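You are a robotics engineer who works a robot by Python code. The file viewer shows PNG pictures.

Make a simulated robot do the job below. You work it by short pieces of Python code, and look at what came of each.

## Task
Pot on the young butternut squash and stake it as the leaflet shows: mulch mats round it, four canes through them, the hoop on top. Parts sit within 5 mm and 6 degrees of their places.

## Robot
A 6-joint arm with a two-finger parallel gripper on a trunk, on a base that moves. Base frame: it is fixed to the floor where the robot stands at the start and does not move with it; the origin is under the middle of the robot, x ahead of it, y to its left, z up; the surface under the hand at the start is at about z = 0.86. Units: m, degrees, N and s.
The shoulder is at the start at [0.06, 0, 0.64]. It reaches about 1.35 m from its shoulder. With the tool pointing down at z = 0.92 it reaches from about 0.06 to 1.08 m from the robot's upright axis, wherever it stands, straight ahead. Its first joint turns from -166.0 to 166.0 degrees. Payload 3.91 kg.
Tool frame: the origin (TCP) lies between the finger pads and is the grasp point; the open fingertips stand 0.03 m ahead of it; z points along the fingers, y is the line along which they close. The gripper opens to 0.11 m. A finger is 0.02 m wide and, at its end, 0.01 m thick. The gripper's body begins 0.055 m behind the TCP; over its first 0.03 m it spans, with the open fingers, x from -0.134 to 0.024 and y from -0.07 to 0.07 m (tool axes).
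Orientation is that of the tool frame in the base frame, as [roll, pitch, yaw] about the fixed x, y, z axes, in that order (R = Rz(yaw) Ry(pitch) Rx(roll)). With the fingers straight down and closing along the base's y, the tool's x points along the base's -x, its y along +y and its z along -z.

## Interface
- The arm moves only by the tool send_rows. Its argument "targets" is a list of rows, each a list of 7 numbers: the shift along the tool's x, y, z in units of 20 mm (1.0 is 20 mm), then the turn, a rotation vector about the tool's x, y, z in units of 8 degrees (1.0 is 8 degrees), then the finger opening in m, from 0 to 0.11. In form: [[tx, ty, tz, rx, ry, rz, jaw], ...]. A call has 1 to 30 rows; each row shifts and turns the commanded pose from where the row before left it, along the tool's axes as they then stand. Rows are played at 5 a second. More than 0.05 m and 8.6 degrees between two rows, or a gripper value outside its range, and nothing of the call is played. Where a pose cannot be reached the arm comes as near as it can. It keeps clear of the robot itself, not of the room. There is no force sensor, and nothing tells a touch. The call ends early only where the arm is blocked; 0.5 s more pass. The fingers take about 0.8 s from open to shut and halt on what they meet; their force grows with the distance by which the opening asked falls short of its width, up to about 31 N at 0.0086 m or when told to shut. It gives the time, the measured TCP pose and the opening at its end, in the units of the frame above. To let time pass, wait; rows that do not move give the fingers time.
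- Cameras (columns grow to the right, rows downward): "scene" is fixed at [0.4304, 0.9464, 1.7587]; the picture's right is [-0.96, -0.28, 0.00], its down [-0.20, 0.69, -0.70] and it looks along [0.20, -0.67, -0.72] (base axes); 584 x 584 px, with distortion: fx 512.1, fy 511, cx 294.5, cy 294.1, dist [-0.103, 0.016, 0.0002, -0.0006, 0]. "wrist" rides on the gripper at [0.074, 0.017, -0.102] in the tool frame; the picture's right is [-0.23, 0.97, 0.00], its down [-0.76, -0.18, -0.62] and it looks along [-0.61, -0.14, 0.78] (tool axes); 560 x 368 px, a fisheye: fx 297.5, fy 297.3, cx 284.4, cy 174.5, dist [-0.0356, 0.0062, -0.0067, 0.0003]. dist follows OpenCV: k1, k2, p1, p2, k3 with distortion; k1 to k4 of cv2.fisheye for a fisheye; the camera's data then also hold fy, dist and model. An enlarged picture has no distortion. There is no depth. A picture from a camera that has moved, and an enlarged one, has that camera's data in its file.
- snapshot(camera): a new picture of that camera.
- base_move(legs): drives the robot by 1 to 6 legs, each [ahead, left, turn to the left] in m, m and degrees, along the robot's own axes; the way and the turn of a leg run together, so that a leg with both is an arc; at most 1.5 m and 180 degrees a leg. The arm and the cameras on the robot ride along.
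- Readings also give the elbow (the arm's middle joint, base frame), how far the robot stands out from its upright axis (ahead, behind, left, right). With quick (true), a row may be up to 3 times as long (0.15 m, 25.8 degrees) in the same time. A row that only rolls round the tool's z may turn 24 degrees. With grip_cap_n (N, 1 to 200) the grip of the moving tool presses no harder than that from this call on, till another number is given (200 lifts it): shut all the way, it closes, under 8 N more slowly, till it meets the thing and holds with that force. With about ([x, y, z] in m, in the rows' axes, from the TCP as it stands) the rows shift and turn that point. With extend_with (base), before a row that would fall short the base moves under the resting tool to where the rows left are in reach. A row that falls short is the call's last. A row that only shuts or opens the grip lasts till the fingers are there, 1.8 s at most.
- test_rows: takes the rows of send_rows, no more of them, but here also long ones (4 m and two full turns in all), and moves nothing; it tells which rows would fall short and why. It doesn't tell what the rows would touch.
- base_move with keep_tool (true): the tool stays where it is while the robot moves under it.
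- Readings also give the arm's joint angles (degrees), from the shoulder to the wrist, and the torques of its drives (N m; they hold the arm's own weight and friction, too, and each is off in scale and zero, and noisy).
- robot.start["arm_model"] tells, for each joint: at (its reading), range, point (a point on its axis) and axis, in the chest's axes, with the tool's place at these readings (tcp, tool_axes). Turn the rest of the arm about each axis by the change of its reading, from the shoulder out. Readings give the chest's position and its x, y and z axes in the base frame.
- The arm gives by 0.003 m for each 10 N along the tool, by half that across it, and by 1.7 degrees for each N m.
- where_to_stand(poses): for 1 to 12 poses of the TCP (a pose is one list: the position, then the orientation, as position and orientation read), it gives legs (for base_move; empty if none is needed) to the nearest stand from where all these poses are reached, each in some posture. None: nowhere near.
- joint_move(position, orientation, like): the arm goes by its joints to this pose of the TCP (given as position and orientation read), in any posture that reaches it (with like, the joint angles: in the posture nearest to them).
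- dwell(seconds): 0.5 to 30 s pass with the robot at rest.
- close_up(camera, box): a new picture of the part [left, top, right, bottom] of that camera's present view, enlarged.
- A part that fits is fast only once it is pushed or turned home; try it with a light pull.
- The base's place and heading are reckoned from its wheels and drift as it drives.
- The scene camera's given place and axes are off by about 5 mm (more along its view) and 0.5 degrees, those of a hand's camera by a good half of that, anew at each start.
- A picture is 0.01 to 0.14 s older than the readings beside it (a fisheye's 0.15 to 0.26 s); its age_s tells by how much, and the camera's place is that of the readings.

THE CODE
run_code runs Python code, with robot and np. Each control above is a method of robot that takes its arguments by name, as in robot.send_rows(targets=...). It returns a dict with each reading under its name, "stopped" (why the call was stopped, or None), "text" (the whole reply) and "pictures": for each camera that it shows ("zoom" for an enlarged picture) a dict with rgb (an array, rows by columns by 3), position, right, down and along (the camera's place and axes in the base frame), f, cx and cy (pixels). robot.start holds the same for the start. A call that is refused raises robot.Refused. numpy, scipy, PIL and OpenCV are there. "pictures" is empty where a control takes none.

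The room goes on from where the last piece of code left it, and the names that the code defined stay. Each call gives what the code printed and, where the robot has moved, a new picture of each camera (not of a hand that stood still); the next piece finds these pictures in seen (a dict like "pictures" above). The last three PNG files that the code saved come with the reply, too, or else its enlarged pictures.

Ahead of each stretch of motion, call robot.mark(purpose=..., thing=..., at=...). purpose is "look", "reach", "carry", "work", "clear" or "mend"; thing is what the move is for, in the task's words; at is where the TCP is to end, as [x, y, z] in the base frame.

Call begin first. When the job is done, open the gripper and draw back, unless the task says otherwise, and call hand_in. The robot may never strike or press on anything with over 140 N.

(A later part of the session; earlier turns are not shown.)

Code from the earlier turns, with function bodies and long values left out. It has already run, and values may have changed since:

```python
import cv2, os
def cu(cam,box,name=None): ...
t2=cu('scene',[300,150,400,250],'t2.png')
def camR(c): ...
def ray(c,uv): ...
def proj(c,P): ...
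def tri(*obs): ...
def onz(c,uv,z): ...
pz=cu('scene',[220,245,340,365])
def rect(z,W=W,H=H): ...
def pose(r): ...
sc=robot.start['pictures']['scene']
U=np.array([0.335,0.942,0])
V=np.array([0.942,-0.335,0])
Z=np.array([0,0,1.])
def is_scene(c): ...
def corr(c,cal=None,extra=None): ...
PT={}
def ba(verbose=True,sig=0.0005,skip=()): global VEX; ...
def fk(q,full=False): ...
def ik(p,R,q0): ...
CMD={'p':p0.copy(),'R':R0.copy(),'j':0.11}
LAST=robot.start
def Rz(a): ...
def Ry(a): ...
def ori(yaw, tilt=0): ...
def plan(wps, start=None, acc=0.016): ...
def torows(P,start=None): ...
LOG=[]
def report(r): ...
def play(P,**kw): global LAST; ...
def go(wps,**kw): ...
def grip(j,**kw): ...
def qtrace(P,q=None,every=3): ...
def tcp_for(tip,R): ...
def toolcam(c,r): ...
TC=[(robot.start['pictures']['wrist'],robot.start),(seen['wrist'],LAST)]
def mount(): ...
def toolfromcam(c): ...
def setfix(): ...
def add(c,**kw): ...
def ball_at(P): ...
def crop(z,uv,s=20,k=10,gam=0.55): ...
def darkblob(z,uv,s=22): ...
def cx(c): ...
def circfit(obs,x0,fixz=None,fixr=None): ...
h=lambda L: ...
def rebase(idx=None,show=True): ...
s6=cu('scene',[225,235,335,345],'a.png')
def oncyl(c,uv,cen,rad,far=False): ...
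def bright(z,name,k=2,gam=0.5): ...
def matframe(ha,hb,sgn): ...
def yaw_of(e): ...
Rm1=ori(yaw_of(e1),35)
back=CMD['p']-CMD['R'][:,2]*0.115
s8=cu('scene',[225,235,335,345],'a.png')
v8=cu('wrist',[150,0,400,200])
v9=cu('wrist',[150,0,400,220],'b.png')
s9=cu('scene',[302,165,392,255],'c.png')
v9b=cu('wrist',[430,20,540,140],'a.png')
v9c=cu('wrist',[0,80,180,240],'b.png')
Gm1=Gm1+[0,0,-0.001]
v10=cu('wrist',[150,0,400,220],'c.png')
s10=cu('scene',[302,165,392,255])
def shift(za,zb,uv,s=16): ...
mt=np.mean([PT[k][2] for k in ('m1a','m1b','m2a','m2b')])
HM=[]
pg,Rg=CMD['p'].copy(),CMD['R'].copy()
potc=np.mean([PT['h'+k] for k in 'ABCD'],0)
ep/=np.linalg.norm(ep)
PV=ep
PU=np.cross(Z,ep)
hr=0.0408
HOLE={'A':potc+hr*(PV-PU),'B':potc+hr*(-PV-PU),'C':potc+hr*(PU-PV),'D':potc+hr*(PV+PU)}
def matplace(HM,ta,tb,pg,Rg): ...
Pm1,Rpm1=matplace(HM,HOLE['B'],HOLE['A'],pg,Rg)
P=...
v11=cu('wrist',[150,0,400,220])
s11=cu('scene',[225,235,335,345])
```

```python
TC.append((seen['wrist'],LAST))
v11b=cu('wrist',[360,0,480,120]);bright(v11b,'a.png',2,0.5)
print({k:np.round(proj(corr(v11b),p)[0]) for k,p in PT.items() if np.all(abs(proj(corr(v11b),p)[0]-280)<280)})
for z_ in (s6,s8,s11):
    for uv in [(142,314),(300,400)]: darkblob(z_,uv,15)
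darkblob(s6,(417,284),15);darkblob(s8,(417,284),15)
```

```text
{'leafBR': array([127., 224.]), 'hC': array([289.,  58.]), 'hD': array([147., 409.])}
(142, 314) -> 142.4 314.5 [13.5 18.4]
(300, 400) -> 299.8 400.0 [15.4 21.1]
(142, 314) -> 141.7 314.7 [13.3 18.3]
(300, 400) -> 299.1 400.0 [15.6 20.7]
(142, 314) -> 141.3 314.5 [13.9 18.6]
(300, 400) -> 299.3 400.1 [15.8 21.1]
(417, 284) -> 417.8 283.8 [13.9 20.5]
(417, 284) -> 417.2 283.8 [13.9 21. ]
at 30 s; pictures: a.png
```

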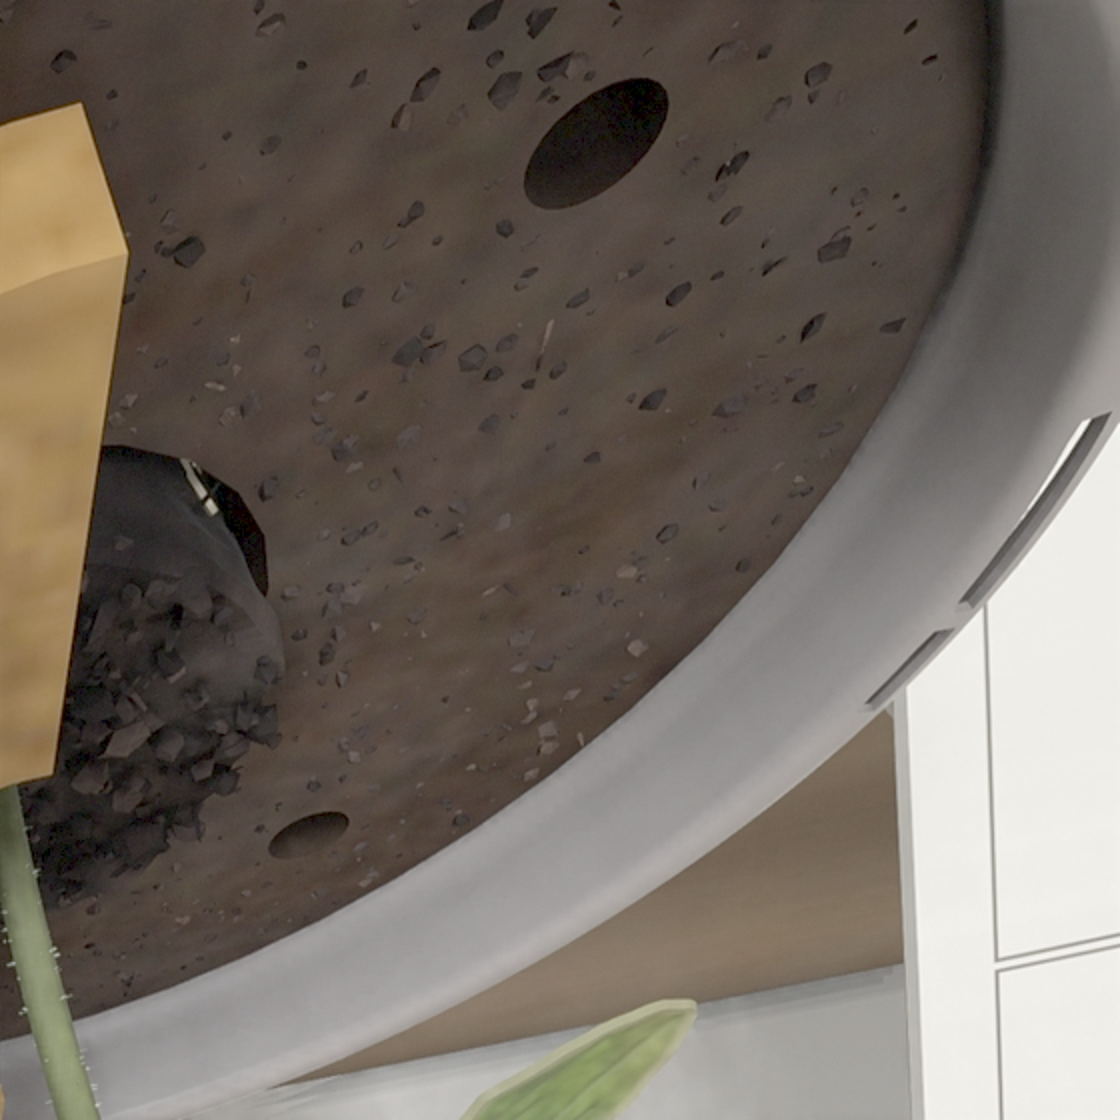

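```python
add(v11b,hC=(298,72),hD=(154.3,417.5))
add(v11,k_hole=(283.3,231),k_o1=(486.3,56),k_o1b=(471.3,7.3),k_i1=(462,227.3),k_i2=(445.3,335),k_o2=(439.3,380))
add(s11,k_hole=(419.7,226.2),k_o1=(422.6,314),k_o1b=(422,332.7),k_i1=(336.3,269.3),k_i2=(227.3,212),k_o2=(147,172))
ba(verbose=['h','k'])
def potframe():
    global potc,PV,PU,HOLE
    potc=np.mean([PT['h'+k] for k in 'ABCD'],0)
    ep=(PT['hA']-PT['hB'])+(PT['hD']-PT['hC'])+np.cross((PT['hC']-PT['hB'])+(PT['hD']-PT['hA']),Z);ep[2]=0;ep/=np.linalg.norm(ep);PV=ep;PU=np.cross(Z,ep);print('pot',potc,yaw_of(PV))
    HOLE={'A':potc+hr*(PV-PU),'B':potc+hr*(-PV-PU),'C':potc+hr*(PU-PV),'D':potc+hr*(PV+PU)}
def pf(P): d=np.array(P)-potc;return np.round(np.array([d@PV,d@PU,d[2]])*1000,1)
potframe()
for k in PT:
    if k[0]=='k' or k in ('hA','hB','hC','hD'): print(k,pf(PT[k]))
print('far hole',pf(onz(cx(s11),(261,147),PT['k_hole'][2])))
print(VEX[tuple(np.round(v11['position'],4))])
```

```text
scene [ 0.3997  0.1541 -0.1621] [-4.5276 -1.3625 -1.7656] wrist [-0.0337  0.1066  0.0712] [ 3.623  -0.3304 -4.9498] sd [0.0961 0.0882 0.0688] [0.4172 0.4591 0.6414]
hA [0.7171 0.1466 0.9683] sd [0.6 1.  0.8] res [0.2 0.3 0.2]
hB [0.6407 0.1721 0.9671] sd [0.5 1.3 1.3] res [0.2 0.3 0.1 0.3 0.2]
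hC [0.6679 0.2504 0.9683] sd [0.5 0.6 0.8] res [0.3 0.4 0.1 0.4 0.3 0.2]
hD [0.7444 0.2231 0.9683] sd [0.6 0.6 0.8] res [0.2 0.3 0.6 0.1 0.6 0.4]
k_hole [0.6406 0.1718 0.9997] sd [0.8 0.9 1.1] res [0.3 0.3]
k_o1 [0.626  0.2192 0.9993] sd [0.7 0.7 1. ] res [0.1 0.1]
k_o1b [0.6261 0.2192 0.9886] sd [0.7 0.7 1. ] res [0. 0.]
k_i1 [0.666  0.2053 0.9997] sd [0.8 0.7 0.9] res [0. 0.]
k_i2 [0.7186 0.1865 1.0003] sd [0.8 0.7 0.8] res [0.1 0.1]
k_o2 [0.7585 0.1729 1.0001] sd [0.8 0.7 0.8] res [0.1 0.1]
fix [1.4 0.4 0.7 0.6 0.6]
pot [0.6925 0.198  0.968 ] -19.21792259070997
hA [ 40.2 -40.5   0.3]
hB [-40.4 -41.5  -0.9]
hC [-40.5  41.3   0.3]
hD [40.7 40.8  0.3]
k_hole [-40.4 -41.8  31.7]
k_o1 [-69.7  -1.9  31.3]
k_o1b [-69.7  -1.9  20.6]
k_i1 [-27.4  -1.9  31.7]
k_i2 [28.4 -2.3 32.2]
k_o2 [70.6 -2.  32.1]
far hole [ 41.8 -42.6  31.7]
[ 0.0008  0.0001 -0.0004 -0.0001 -0.0004 -0.0002]
at 30 s; pictures: none, as the robot has not moved
```

```python
tgt=CMD['p']-0.0005*PV+0.001*PU+[0,0,-0.0215]
robot.mark(purpose='carry',thing='mulch mat',at=tgt.tolist())
r=go([(tgt,CMD['R'],0,0.007)])
v12=cu('wrist',[150,0,400,220]);bright(v12,'a.png',2,0.6)
s12=cu('scene',[225,235,335,345]);bright(s12,'b.png',2,0.6)
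```

```text
t 31.5 pos [0.6611 0.1574 1.0117] err mm [ 0.2 -0.2  2.1] rot err [-0.03 -0.09  0.14] w 0.0049 q [-21.8, -6.6, 0.0, 106.8, -27.5, 55.0, 52.1] tau [2.37, -17.32, 0.73, -21.2, -0.26, 0.27, -0.08] stopped None
at 32 s; pictures: scene, wrist, a.png, b.png
```

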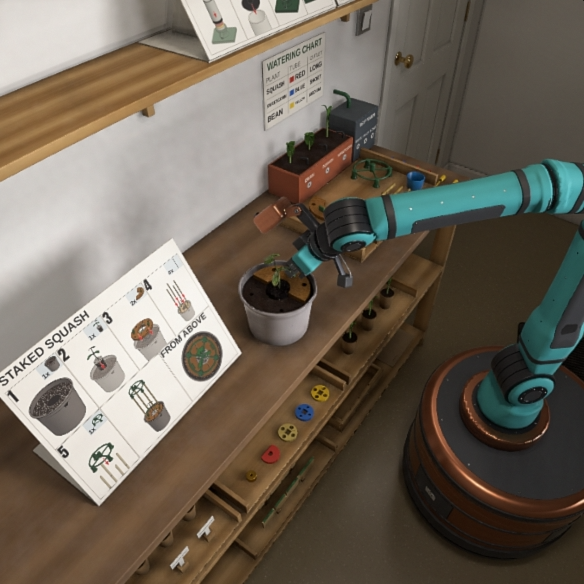

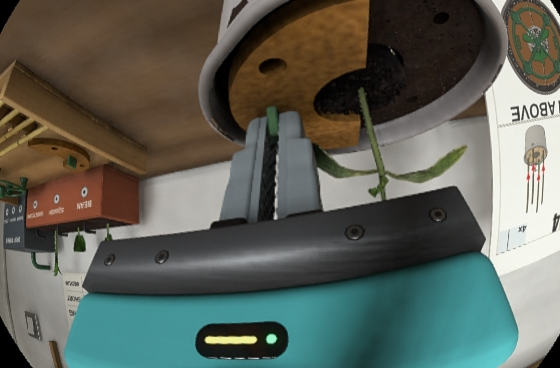

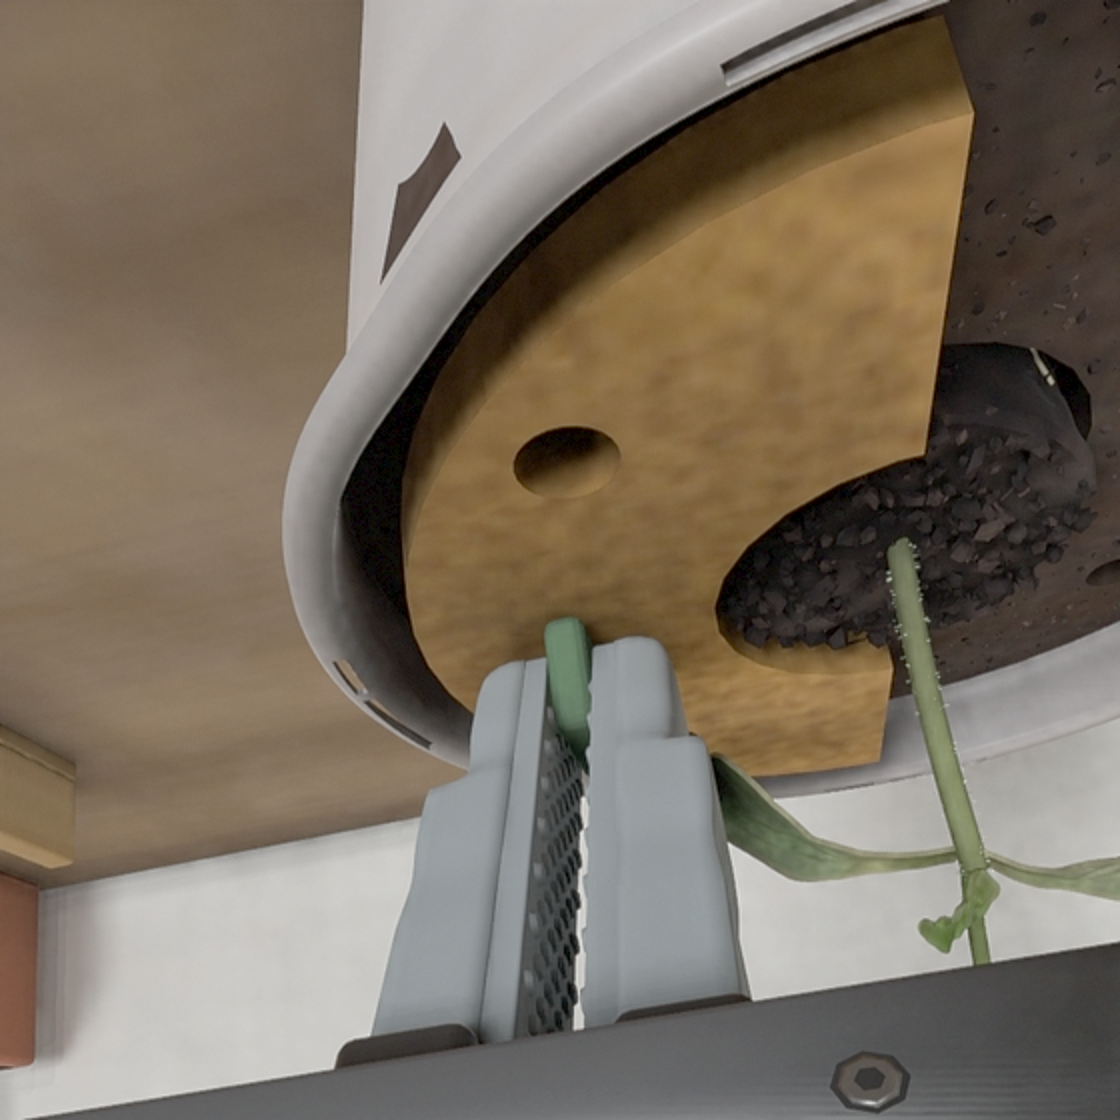

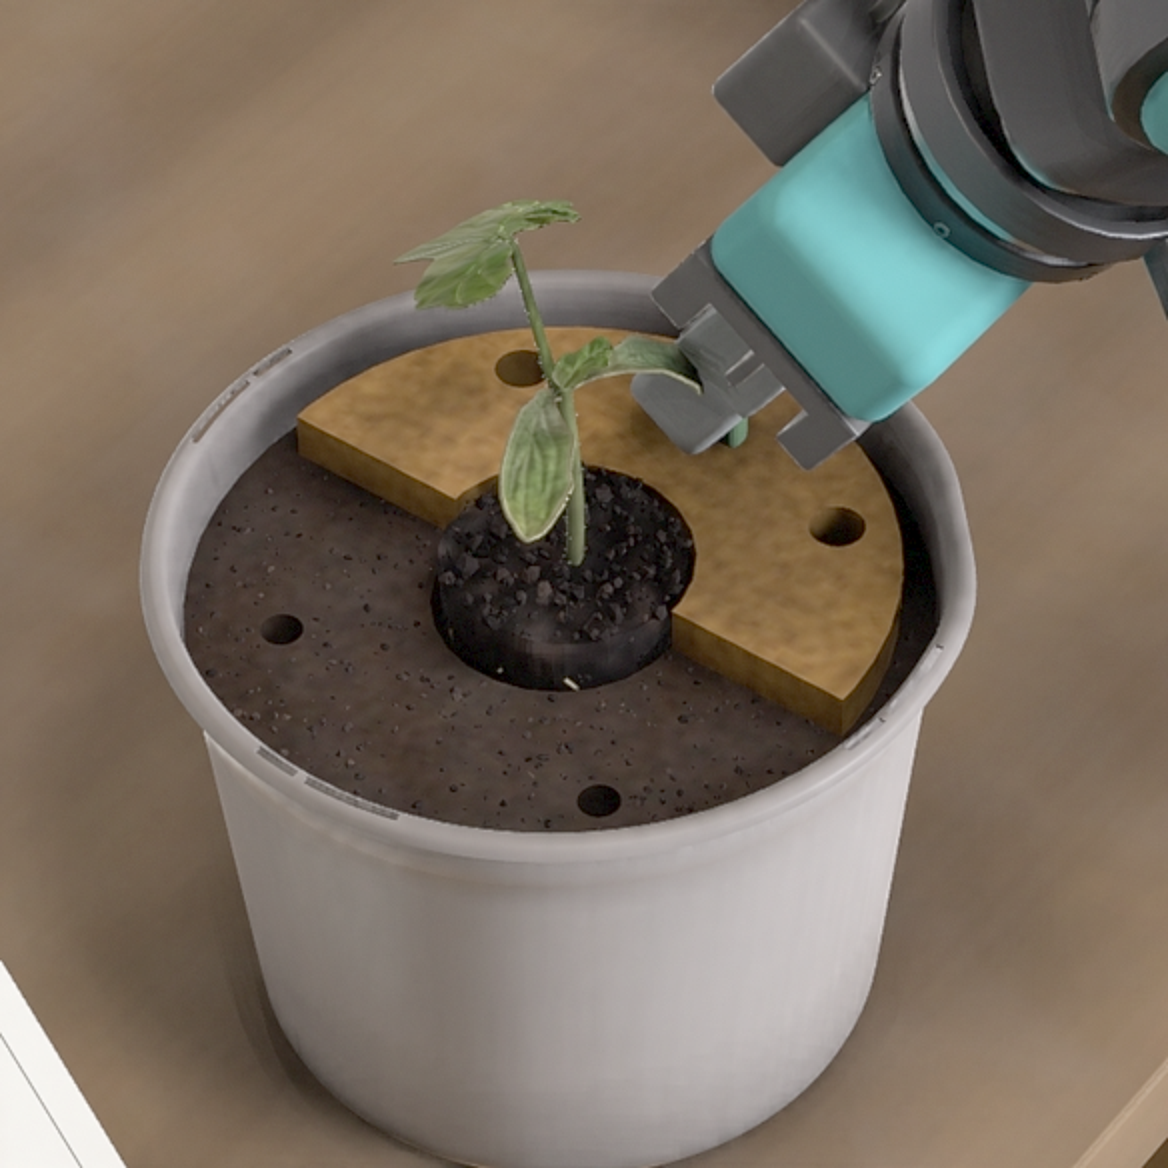

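```python
zt=potc[2]+0.0105
print(pf(onz(cx(s12),(418.3,263),zt)),pf(onz(cx(s12),(260.5,184),zt)),pf(tri((cx(s12),(418.3,263)),(corr(v12),(283.3,231)))[0]))
for zz_ in (s12,): print('B soil',pf(onz(cx(s8),(417.2,283.8),potc[2])),'A soil',pf(onz(cx(pz),(265.4,139.3),potc[2])))
pc,Rc=CMD['p'].copy(),CMD['R'].copy()
back=pc-0.055*PV-0.012*PU+[0,0,0.065]
robot.mark(purpose='clear',thing='mulch mat',at=back.tolist())
P0=[(pc+[0,0,0.0005],Rc,0.008),(pc-0.0012*PU+[0,0,0.001],Rc,0.012)]
P=P0+plan([(pc-0.0012*PU-0.022*PV+[0,0,0.018],Rc,0.012,0.012,0.01),(back,Rc,0.012,0.035)],start=dict(p=P0[-1][0],R=Rc,j=0.012))
r=play(P)
v13=cu('wrist',[150,0,400,220]);bright(v13,'a.png',2,0.6)
s13=cu('scene',[225,235,335,345]);bright(s13,'b.png',2,0.6)
```

```text
[-39.9 -42.2  10.5] [ 42.4 -42.2  10.5] [-40.7 -41.1  11.3]
B soil [-40.6 -40.7   0. ] A soil [ 40.5 -41.    0. ]
t 33.7 pos [0.6053 0.1628 1.0776] err mm [ 0.3 -1.5  3. ] rot err [0.03 0.09 0.04] w 0.0118 q [-24.9, -11.5, 0.0, 104.6, -26.7, 62.9, 51.5] tau [1.5, -14.64, 0.95, -24.69, -0.36, -0.21, 0.05] stopped None
at 34 s; pictures: scene, wrist, a.png, b.png
```

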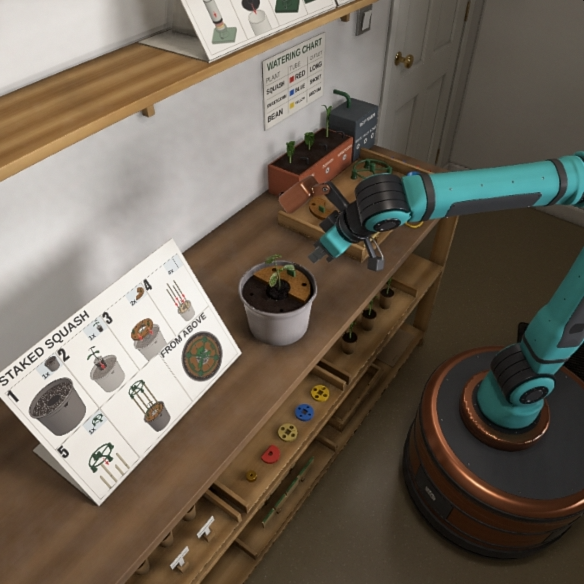

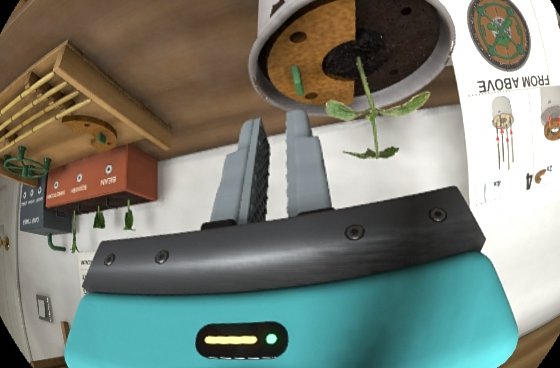

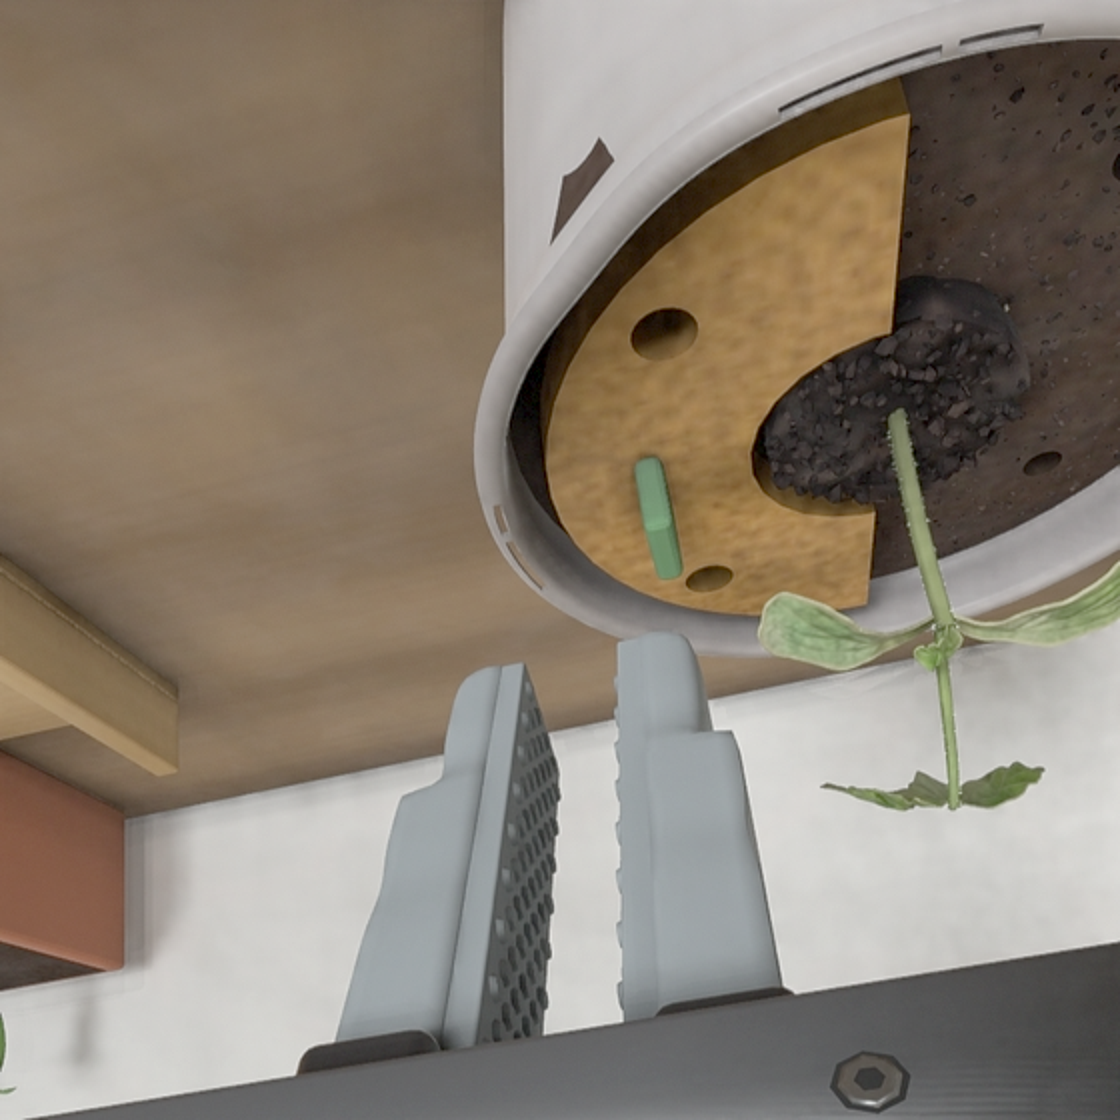

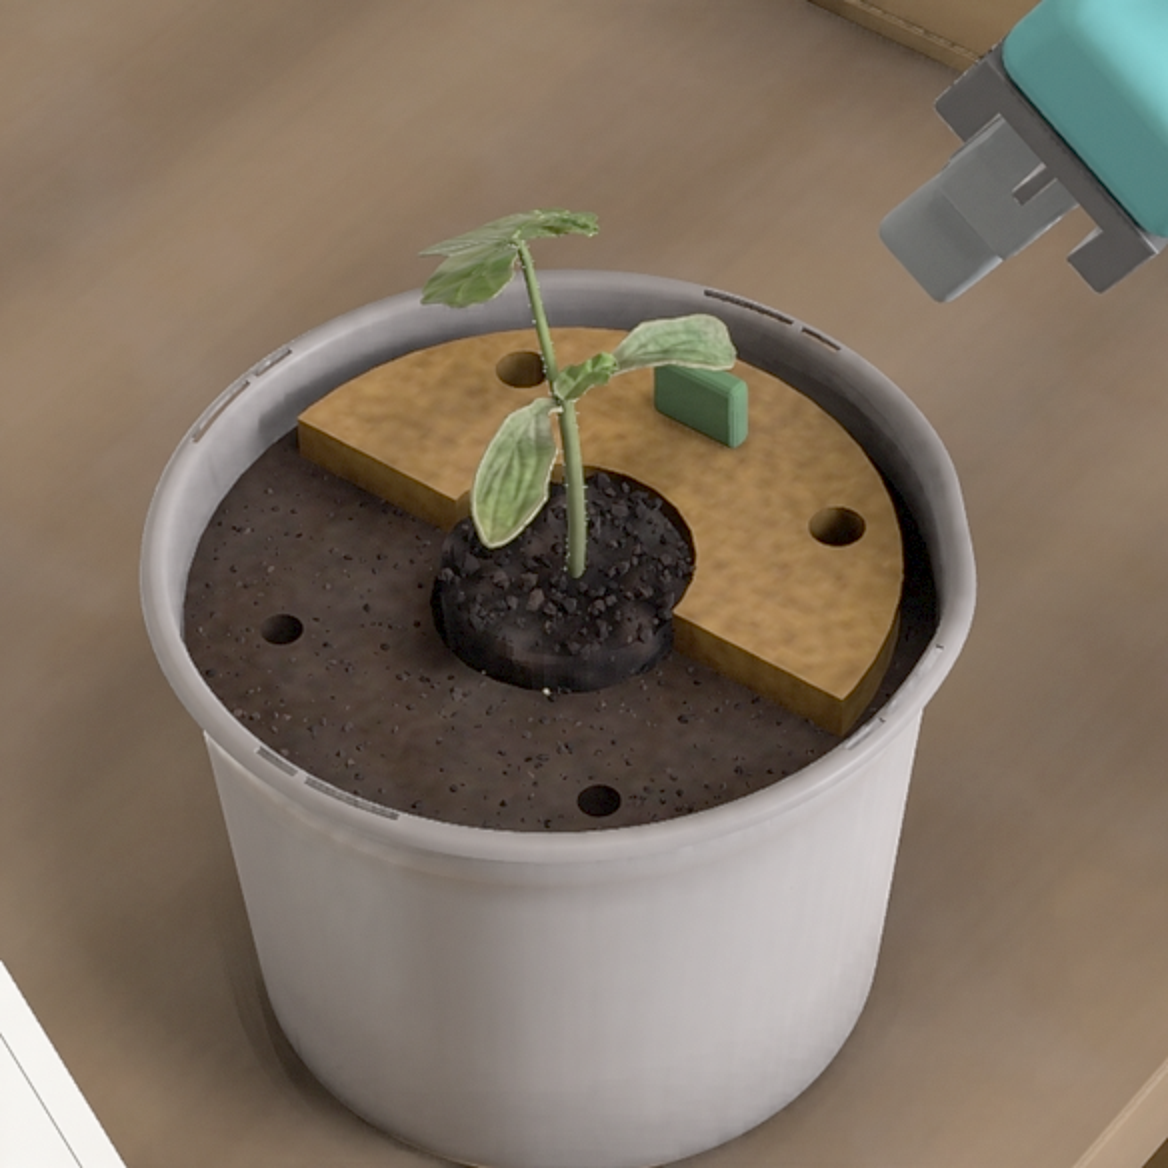

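```python
TC.append((v12,LOG[-2][1]));TC.append((v13,LAST))
v13b=cu('wrist',[320,0,450,170]);bright(v13b,'a.png',2,0.6)
v12_hD=(554.5,286)
add(v13,hD=(521,231.5),p_B=(332,167),p_A=(354.5,289),p_o1=(454.5,57),p_i1=(445.5,166.5),p_i2=(437,256.5),stem13=(448.5,206))
add(s13,p_B=(418.3,263),p_A=(260.5,184.3),p_o1=(421.3,349.5),p_i1=(336.8,305.5),p_i2=(228.3,249),stem13=(288,287))
add(v12,p_B=(283.3,231),p_o1=(486.3,56),p_i1=(462,227.3),p_i2=(445.3,335),stem12=(450.5,271))
add(s12,stem12=(287.7,281))
ba(verbose=False);potframe()
for k in PT:
    if k[:2]=='p_' or k[:5]=='stem1': print(k,pf(PT[k]))
# leaflet top view, rectified by the four sockets
zf=cu('scene',[176,326,232,388]);bright(zf,'b.png',2,0.9)
```

```text
scene [ 0.4228  0.1485 -0.1703] [-4.3499 -0.6826 -1.6761] wrist [-0.0615  0.1252  0.0666] [ 3.4824 -0.4387 -4.8633] sd [0.0932 0.0866 0.0677] [0.4091 0.4508 0.6186]
fix [1.5 0.3 0.8 0.5 0.5]
pot [0.6925 0.198  0.9677] -19.23082538256443
p_B [-40.3 -41.6  10.9]
p_A [ 42.3 -42.   10.2]
p_o1 [-69.6  -1.8  11. ]
p_i1 [-27.6  -1.7  11.3]
p_i2 [28.5 -1.9 11.2]
stem13 [-4.8  1.  10.7]
stem12 [-2.3 -2.3  8.2]
at 34 s; pictures: a.png, b.png
```

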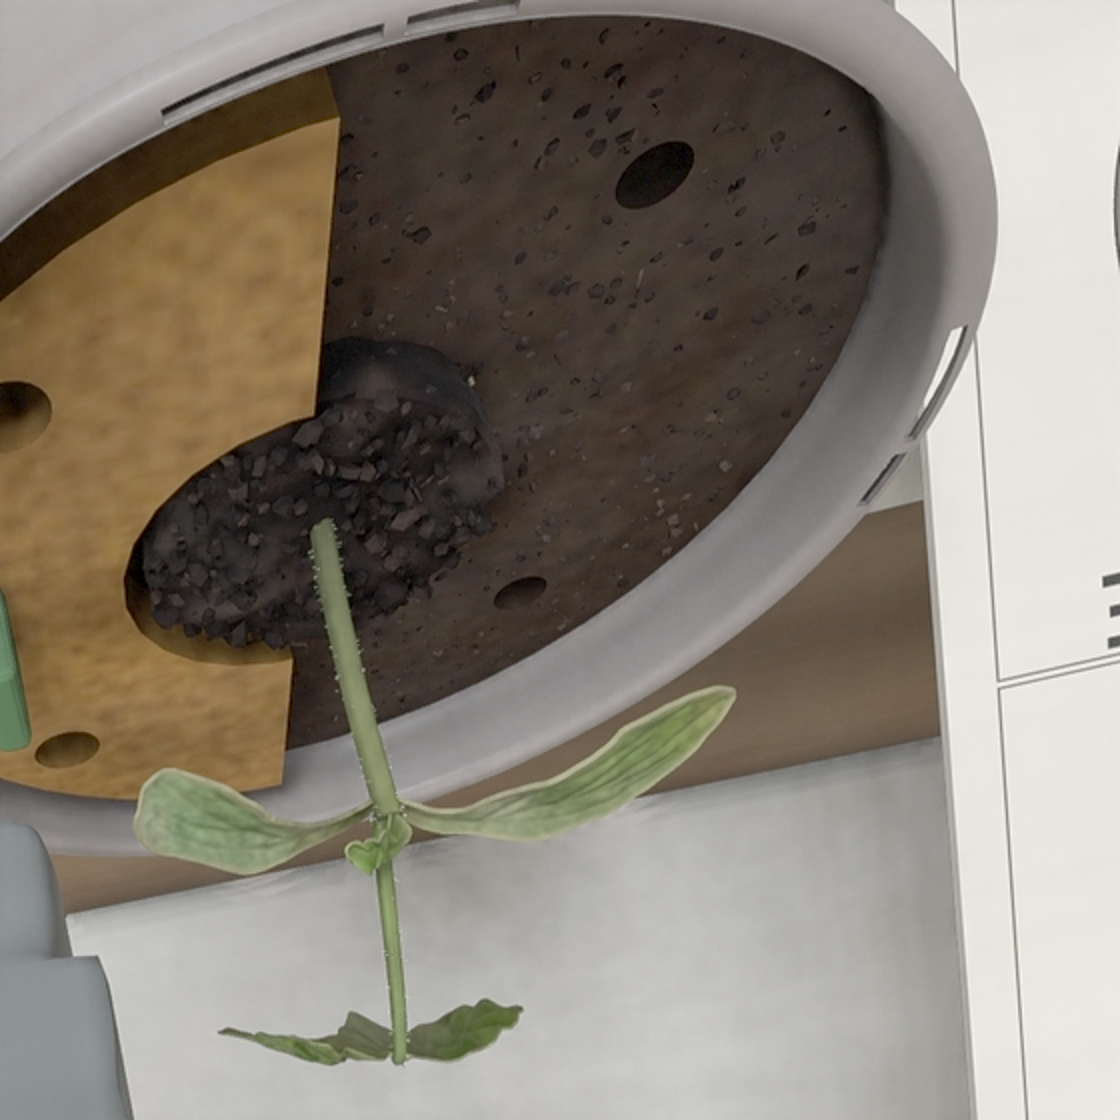

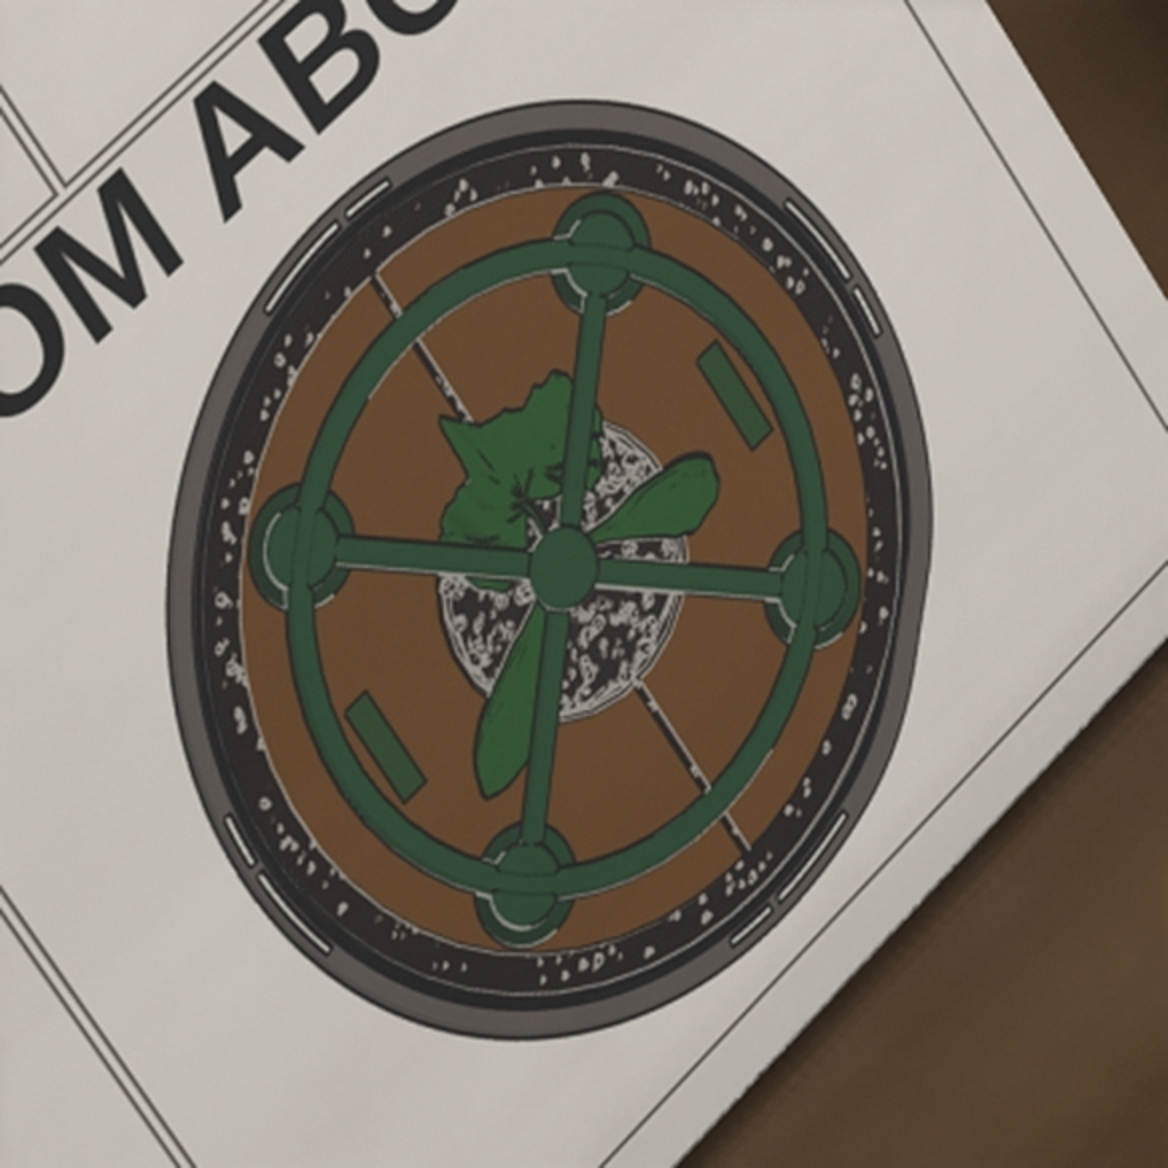

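```python
Hm=cv2.getPerspectiveTransform(np.float32([(600,251),(813,586),(524,886),(301,547)]),np.float32([(40.8,-40.8),(-40.8,-40.8),(-40.8,40.8),(40.8,40.8)]))
for n,p in [('hub',(563,567)),('cotL',(487,798)),('cotR',(716,468)),('leafbase',(520,500)),('leaftip',(441,416)),('tabR',(735,396)),('tabL',(386,747)),('split',(745,850))]:
    q=cv2.perspectiveTransform(np.float32([[p]]),Hm)[0,0];print(n,q,np.degrees(np.arctan2(q[1],q[0])))
add(v13b,hC=(327.3,87.5))
PL={}
for n,s_,v_ in [('cotL',(246,274),(368,344.5)),('node',(279,200),(194,409)),('leafbase',(260,121),(199,530)),('cotR',(366,170),(69,405)),('stem',(288,287),(161,260))]:
    P,e=tri((cx(s13),s_),(cx(v13b),v_));PL[n]=P;print(n,pf(P),e)
for n in ('cotL','cotR','leafbase'):
    d=pf(PL[n])-pf(PL['node']);print(n,d,np.degrees(np.arctan2(d[1],d[0])))
print('before: cotL',pf(tri((cx(s11),(264,272)),(cx(cu('wrist',[0,0,100,100])) if False else cx(v11b),(347,503)))[0]),'node',pf(tri((cx(s11),(277,196)),(cx(v11),(482,375)))[0]))
print('in cup',[(k,np.round((PT[k]-[0.4572,-0.4635,0.9336])*1000,1)) for k in ('stem','node','leaf1')])
print('ball top now',circfit([(v13b,(p[0]/2,p[1]/2)) for p in [(143,570),(165,510),(220,460),(300,420),(400,400),(470,415),(500,460),(490,525),(430,595),(340,630),(240,640),(170,620)]],[*potc,0.025],potc[2]+0.012)[0][:2]-potc[:2])
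```

```text
hub [-0.1351 -0.1242] -137.41704
cotL [-22.4816  37.3905] 121.01707
cotR [ -8.4546 -36.9945] -102.87314
leafbase [15.994  -0.1777] -0.6366868
leaftip [39.6968  3.9273] 5.6499844
tabR [ -0.6424 -48.2283] -90.763115
tabL [-0.209  48.3426] 90.24771
split [-69.4028   0.0423] 179.96507
cotL [-16.5  42.2  57.8] [0.1465 0.1465]
node [-1.1  0.8 57.7] [0.411 0.411]
leafbase [10.8 -3.7 89.7] [0.0449 0.0449]
cotR [-19.  -33.8  58. ] [0.3751 0.3751]
stem [-4.8  1.  10.4] [0.1609 0.1609]
cotL [-15.4  41.4   0.1] 110.40422845905545
cotR [-17.9 -34.6   0.3] -117.35438051938861
leafbase [11.9 -4.5 32. ] -20.714174844348715
before: cotL [-21.9  37.8  58.3] node [ 0.2  0.3 58.4]
in cup [('stem', array([-2.5, -1. , -0.9])), ('node', array([ 1. , -0.6, 45.6])), ('leaf1', array([-25.9,  34.8,  46.2]))]
ball top now [-0.003   0.0019]
at 34 s; pictures: none, as the robot has not moved
```

```python
trz=cu('scene',[255,150,335,230],'a.png')
pcs=[tri((cx(v13),(61,484)),(cx(sc),(296.5,178))),tri((cx(v13),(62,409)),(cx(sc),(299.5,206)))]
for P,e in pcs: print(P,P@U,P@V,e)
m2,e2,n2=matframe(PT['m2a'],PT['m2b'],1);mt=m2[2];print(m2,yaw_of(e2))
for uv in [(112,265),(143,283)]:
    A=onz(cx(s9),uv,mt+0.0166);print((A-m2)@e2,(A-m2)@n2)
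tab2=m2+0.0076*n2
Rm2=ori(yaw_of(e2)-90,30)
Gm2=tcp_for(tab2+[0,0,0.0075]-0.004*n2,Rm2)
for q in [(0.024,0.07,-0.055),(-0.024,0.07,-0.055),(-0.04,0.04,-0.09),(-0.134,0.02,-0.055),(0.074,0.017,-0.09)]:
    P=Gm2+Rm2@q;print(q,P@U,P@V,P[2])
P=plan([(Gm2-Rm2[:,2]*0.07+[0,0,0.05]-0.02*V,Rm2,0.042,0.042,0.05),(Gm2,Rm2,0.042,0.02)]);qtrace(P)
```

```text
[ 0.7641 -0.158   1.0149] 0.1071340349167179 0.772737227439151 [13.356 13.356]
[ 0.7373 -0.1122  0.9665] 0.1412533929094369 0.7321027384517654 [7.4417 7.4417]
[ 0.6973 -0.2415  0.8791] -30.295248471575793
0.00935004729245397 0.00849383877241432
-0.009738020776262563 0.008018982489941267
(0.024, 0.07, -0.055) 0.05882110313165723 0.8189445125479929 0.9481667388281276
(-0.024, 0.07, -0.055) 0.01798554777794406 0.8112148805416274 0.9721667388281277
(-0.04, 0.04, -0.09) 0.02714321615661907 0.7824218687609216 1.010477627960583
(-0.134, 0.02, -0.055) -0.06629863090845702 0.7443836012020935 1.0271667388281276
(0.074, 0.017, -0.09) 0.12840441919464923 0.7781856766865645 0.953477627960583
0 [0.607 0.158 1.074] [-25. -11.   0. 105. -27.  63.  53.]
3 [0.626 0.091 1.064] [-19.  -9.   0. 104. -31.  69.  67.]
6 [0.649 0.011 1.052] [-11.  -5.   0. 101. -32.  76.  81.]
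9 [ 0.672 -0.069  1.041] [ -4.   1.   0.  96. -32.  83.  94.]
12 [ 0.694 -0.149  1.029] [  4.   7.   0.  89. -29.  91. 106.]
15 [ 0.706 -0.204  0.975] [  9.  11.   0.  90. -28.  91. 113.]
18 [ 0.707 -0.222  0.921] [ 11.  13.   0.  94. -28.  85. 115.]
19 [ 0.707 -0.225  0.913] [ 11.  13.   0.  94. -28.  84. 115.]
at 34 s; pictures: a.png
```

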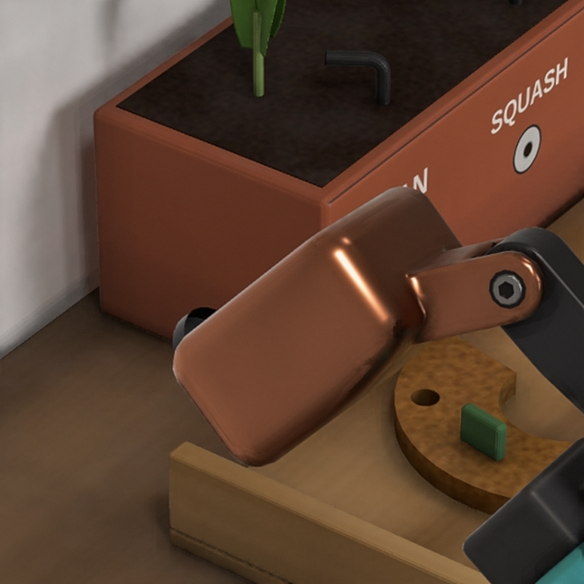

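```python
robot.mark(purpose='reach',thing='mulch mat',at=Gm2.tolist())
r=play(P)
v14=cu('wrist',[130,0,430,220]);bright(v14,'a.png',2,0.8)
s14=cu('scene',[295,150,385,240],'b.png')
print({k:np.round(proj(corr(v14),p)[0]) for k,p in PT.items() if np.all(abs(proj(corr(v14),p)[0]-280)<280)})
```

```text
t 38.8 pos [ 0.7071 -0.2271  0.9137] err mm [ 0.4 -1.7  1.2] rot err [ 0.17 -0.1  -0.1 ] w 0.0418 q [11.2, 12.3, 0.0, 94.6, -28.3, 84.3, 114.9] tau [1.75, -37.72, 1.15, -22.74, -0.55, 0.71, 0.01] stopped None
{'hub': array([382., 505.]), 'm1a': array([278., 437.]), 'm1b': array([401., 404.]), 'm2b': array([385., 306.]), 'stem': array([261., 548.]), 'c4t': array([275., 493.]), 'c3t': array([250., 497.]), 'c2t': array([227., 501.]), 'c1t': array([204., 506.]), 'sq': array([511., 448.]), 'bean': array([529., 390.]), 'hoopA': array([324., 481.]), 'm2a': array([177., 352.]), 'c1n2': array([ 70., 484.]), 'c2n2': array([101., 475.]), 'c3n2': array([133., 468.]), 'c4n2': array([168., 461.]), 'c3n3': array([ 23., 438.]), 'c4n3': array([ 64., 427.]), 'c1n1': array([146., 499.]), 'root1': array([240., 532.]), 'root2': array([258., 519.]), 'sw': array([501., 477.])}
at 39 s; pictures: scene, wrist, a.png, b.png
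```

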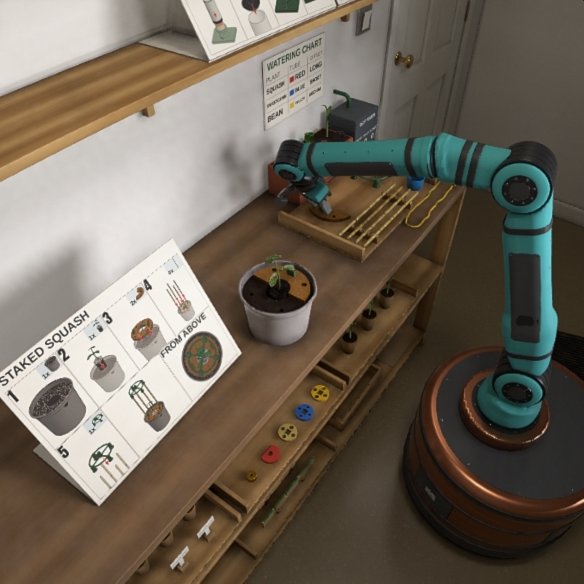

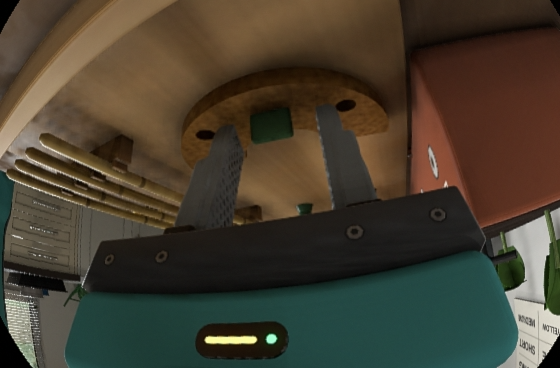

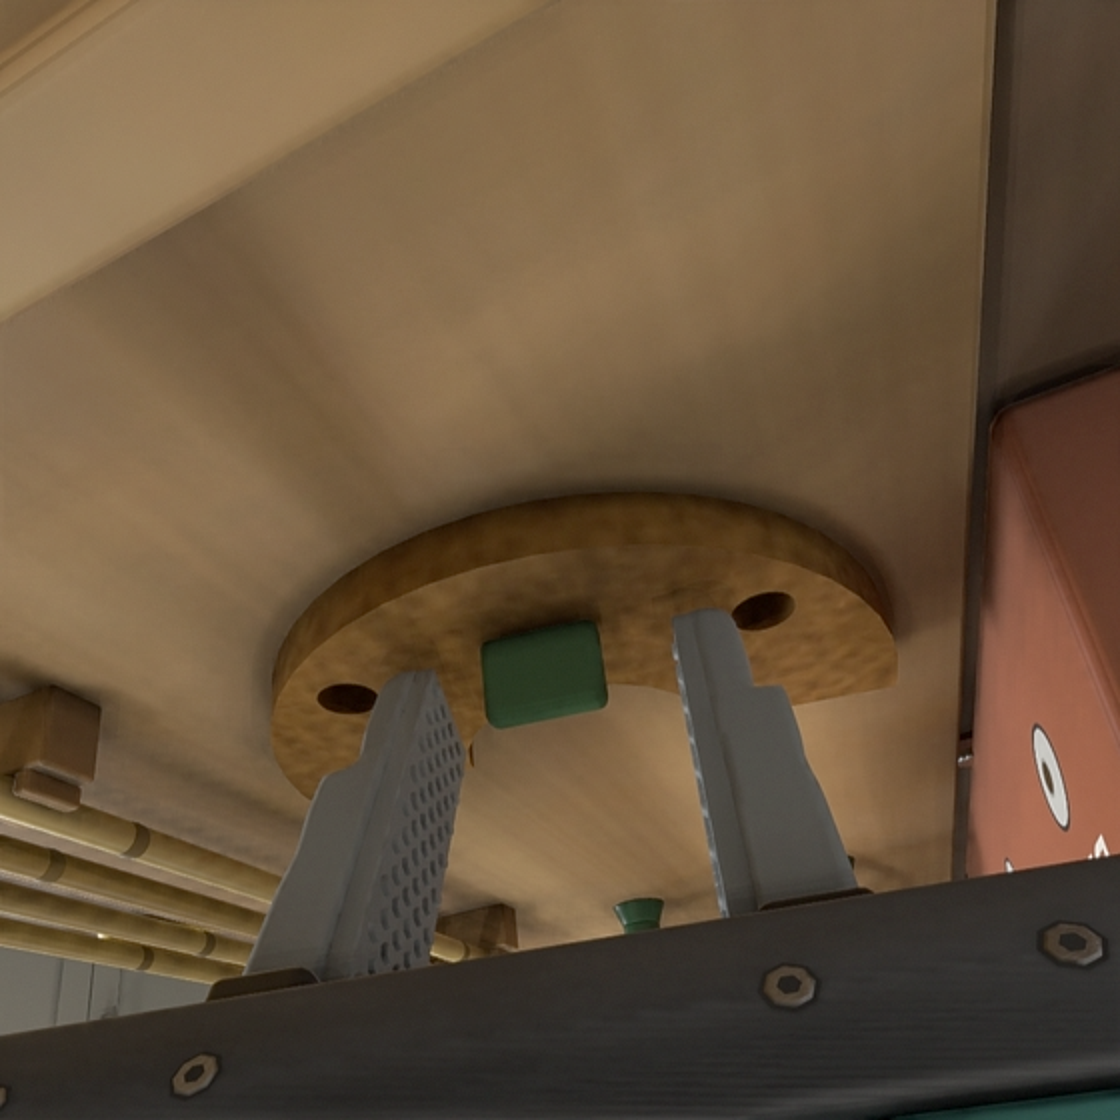

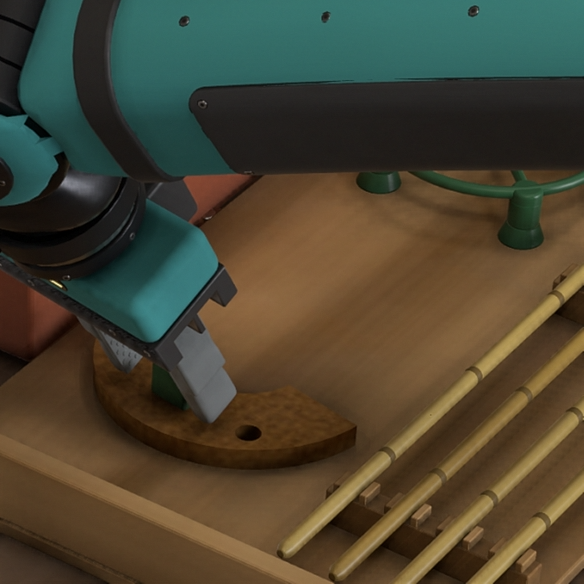

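```python
TC.append((v14,LAST))
add(v14,m2a=(174.5,349),m2b=(382,305),bean=(525,388),c4n3=(68,420),c3n3=(25,432),c2n2=(103,472),c1n2=(74,480))
ba(verbose=['m2']);potframe()
m2,e2,n2=matframe(PT['m2a'],PT['m2b'],1)
Gm2b=Gm2+0.0015*n2-0.0008*e2+[0,0,-0.001]
r=play([(Gm2b,Rm2,0.032),(Gm2b,Rm2,0.026),(Gm2b,Rm2,0.0)],grip_cap_n=25)
v15=cu('wrist',[130,0,430,220]);bright(v15,'a.png',2,0.8)
s15=cu('scene',[295,150,385,240],'b.png')
```

```text
scene [ 0.4737  0.1587 -0.135 ] [-4.4284  0.393   0.2166] wrist [-0.0835  0.0294  0.0061] [ 3.7374 -0.3565 -5.3568] sd [0.0842 0.0806 0.0657] [0.3956 0.4372 0.5261]
m2b [ 0.7322 -0.2622  0.8787] sd [0.5 0.5 0.6] res [0.5 0.4 1.4 0.2 0.2 0.5]
m2a [ 0.6616 -0.2207  0.8792] sd [0.5 0.5 0.5] res [0.5 0.2 0.2 0.1 0.7]
fix [2.  0.1 0.7 0.6 0.6]
pot [0.6923 0.198  0.9677] -19.352638464150992
t 39.8 pos [ 0.7067 -0.2253  0.9127] err mm [-0.  -1.6  1.2] rot err [ 0.13  0.22 -0.05] w 0.0209 q [11.1, 12.3, 0.0, 94.6, -28.2, 84.5, 114.9] tau [1.67, -37.53, 0.57, -22.3, -0.44, 0.7, -0.04] stopped None
at 40 s; pictures: scene, wrist, a.png, b.png
```

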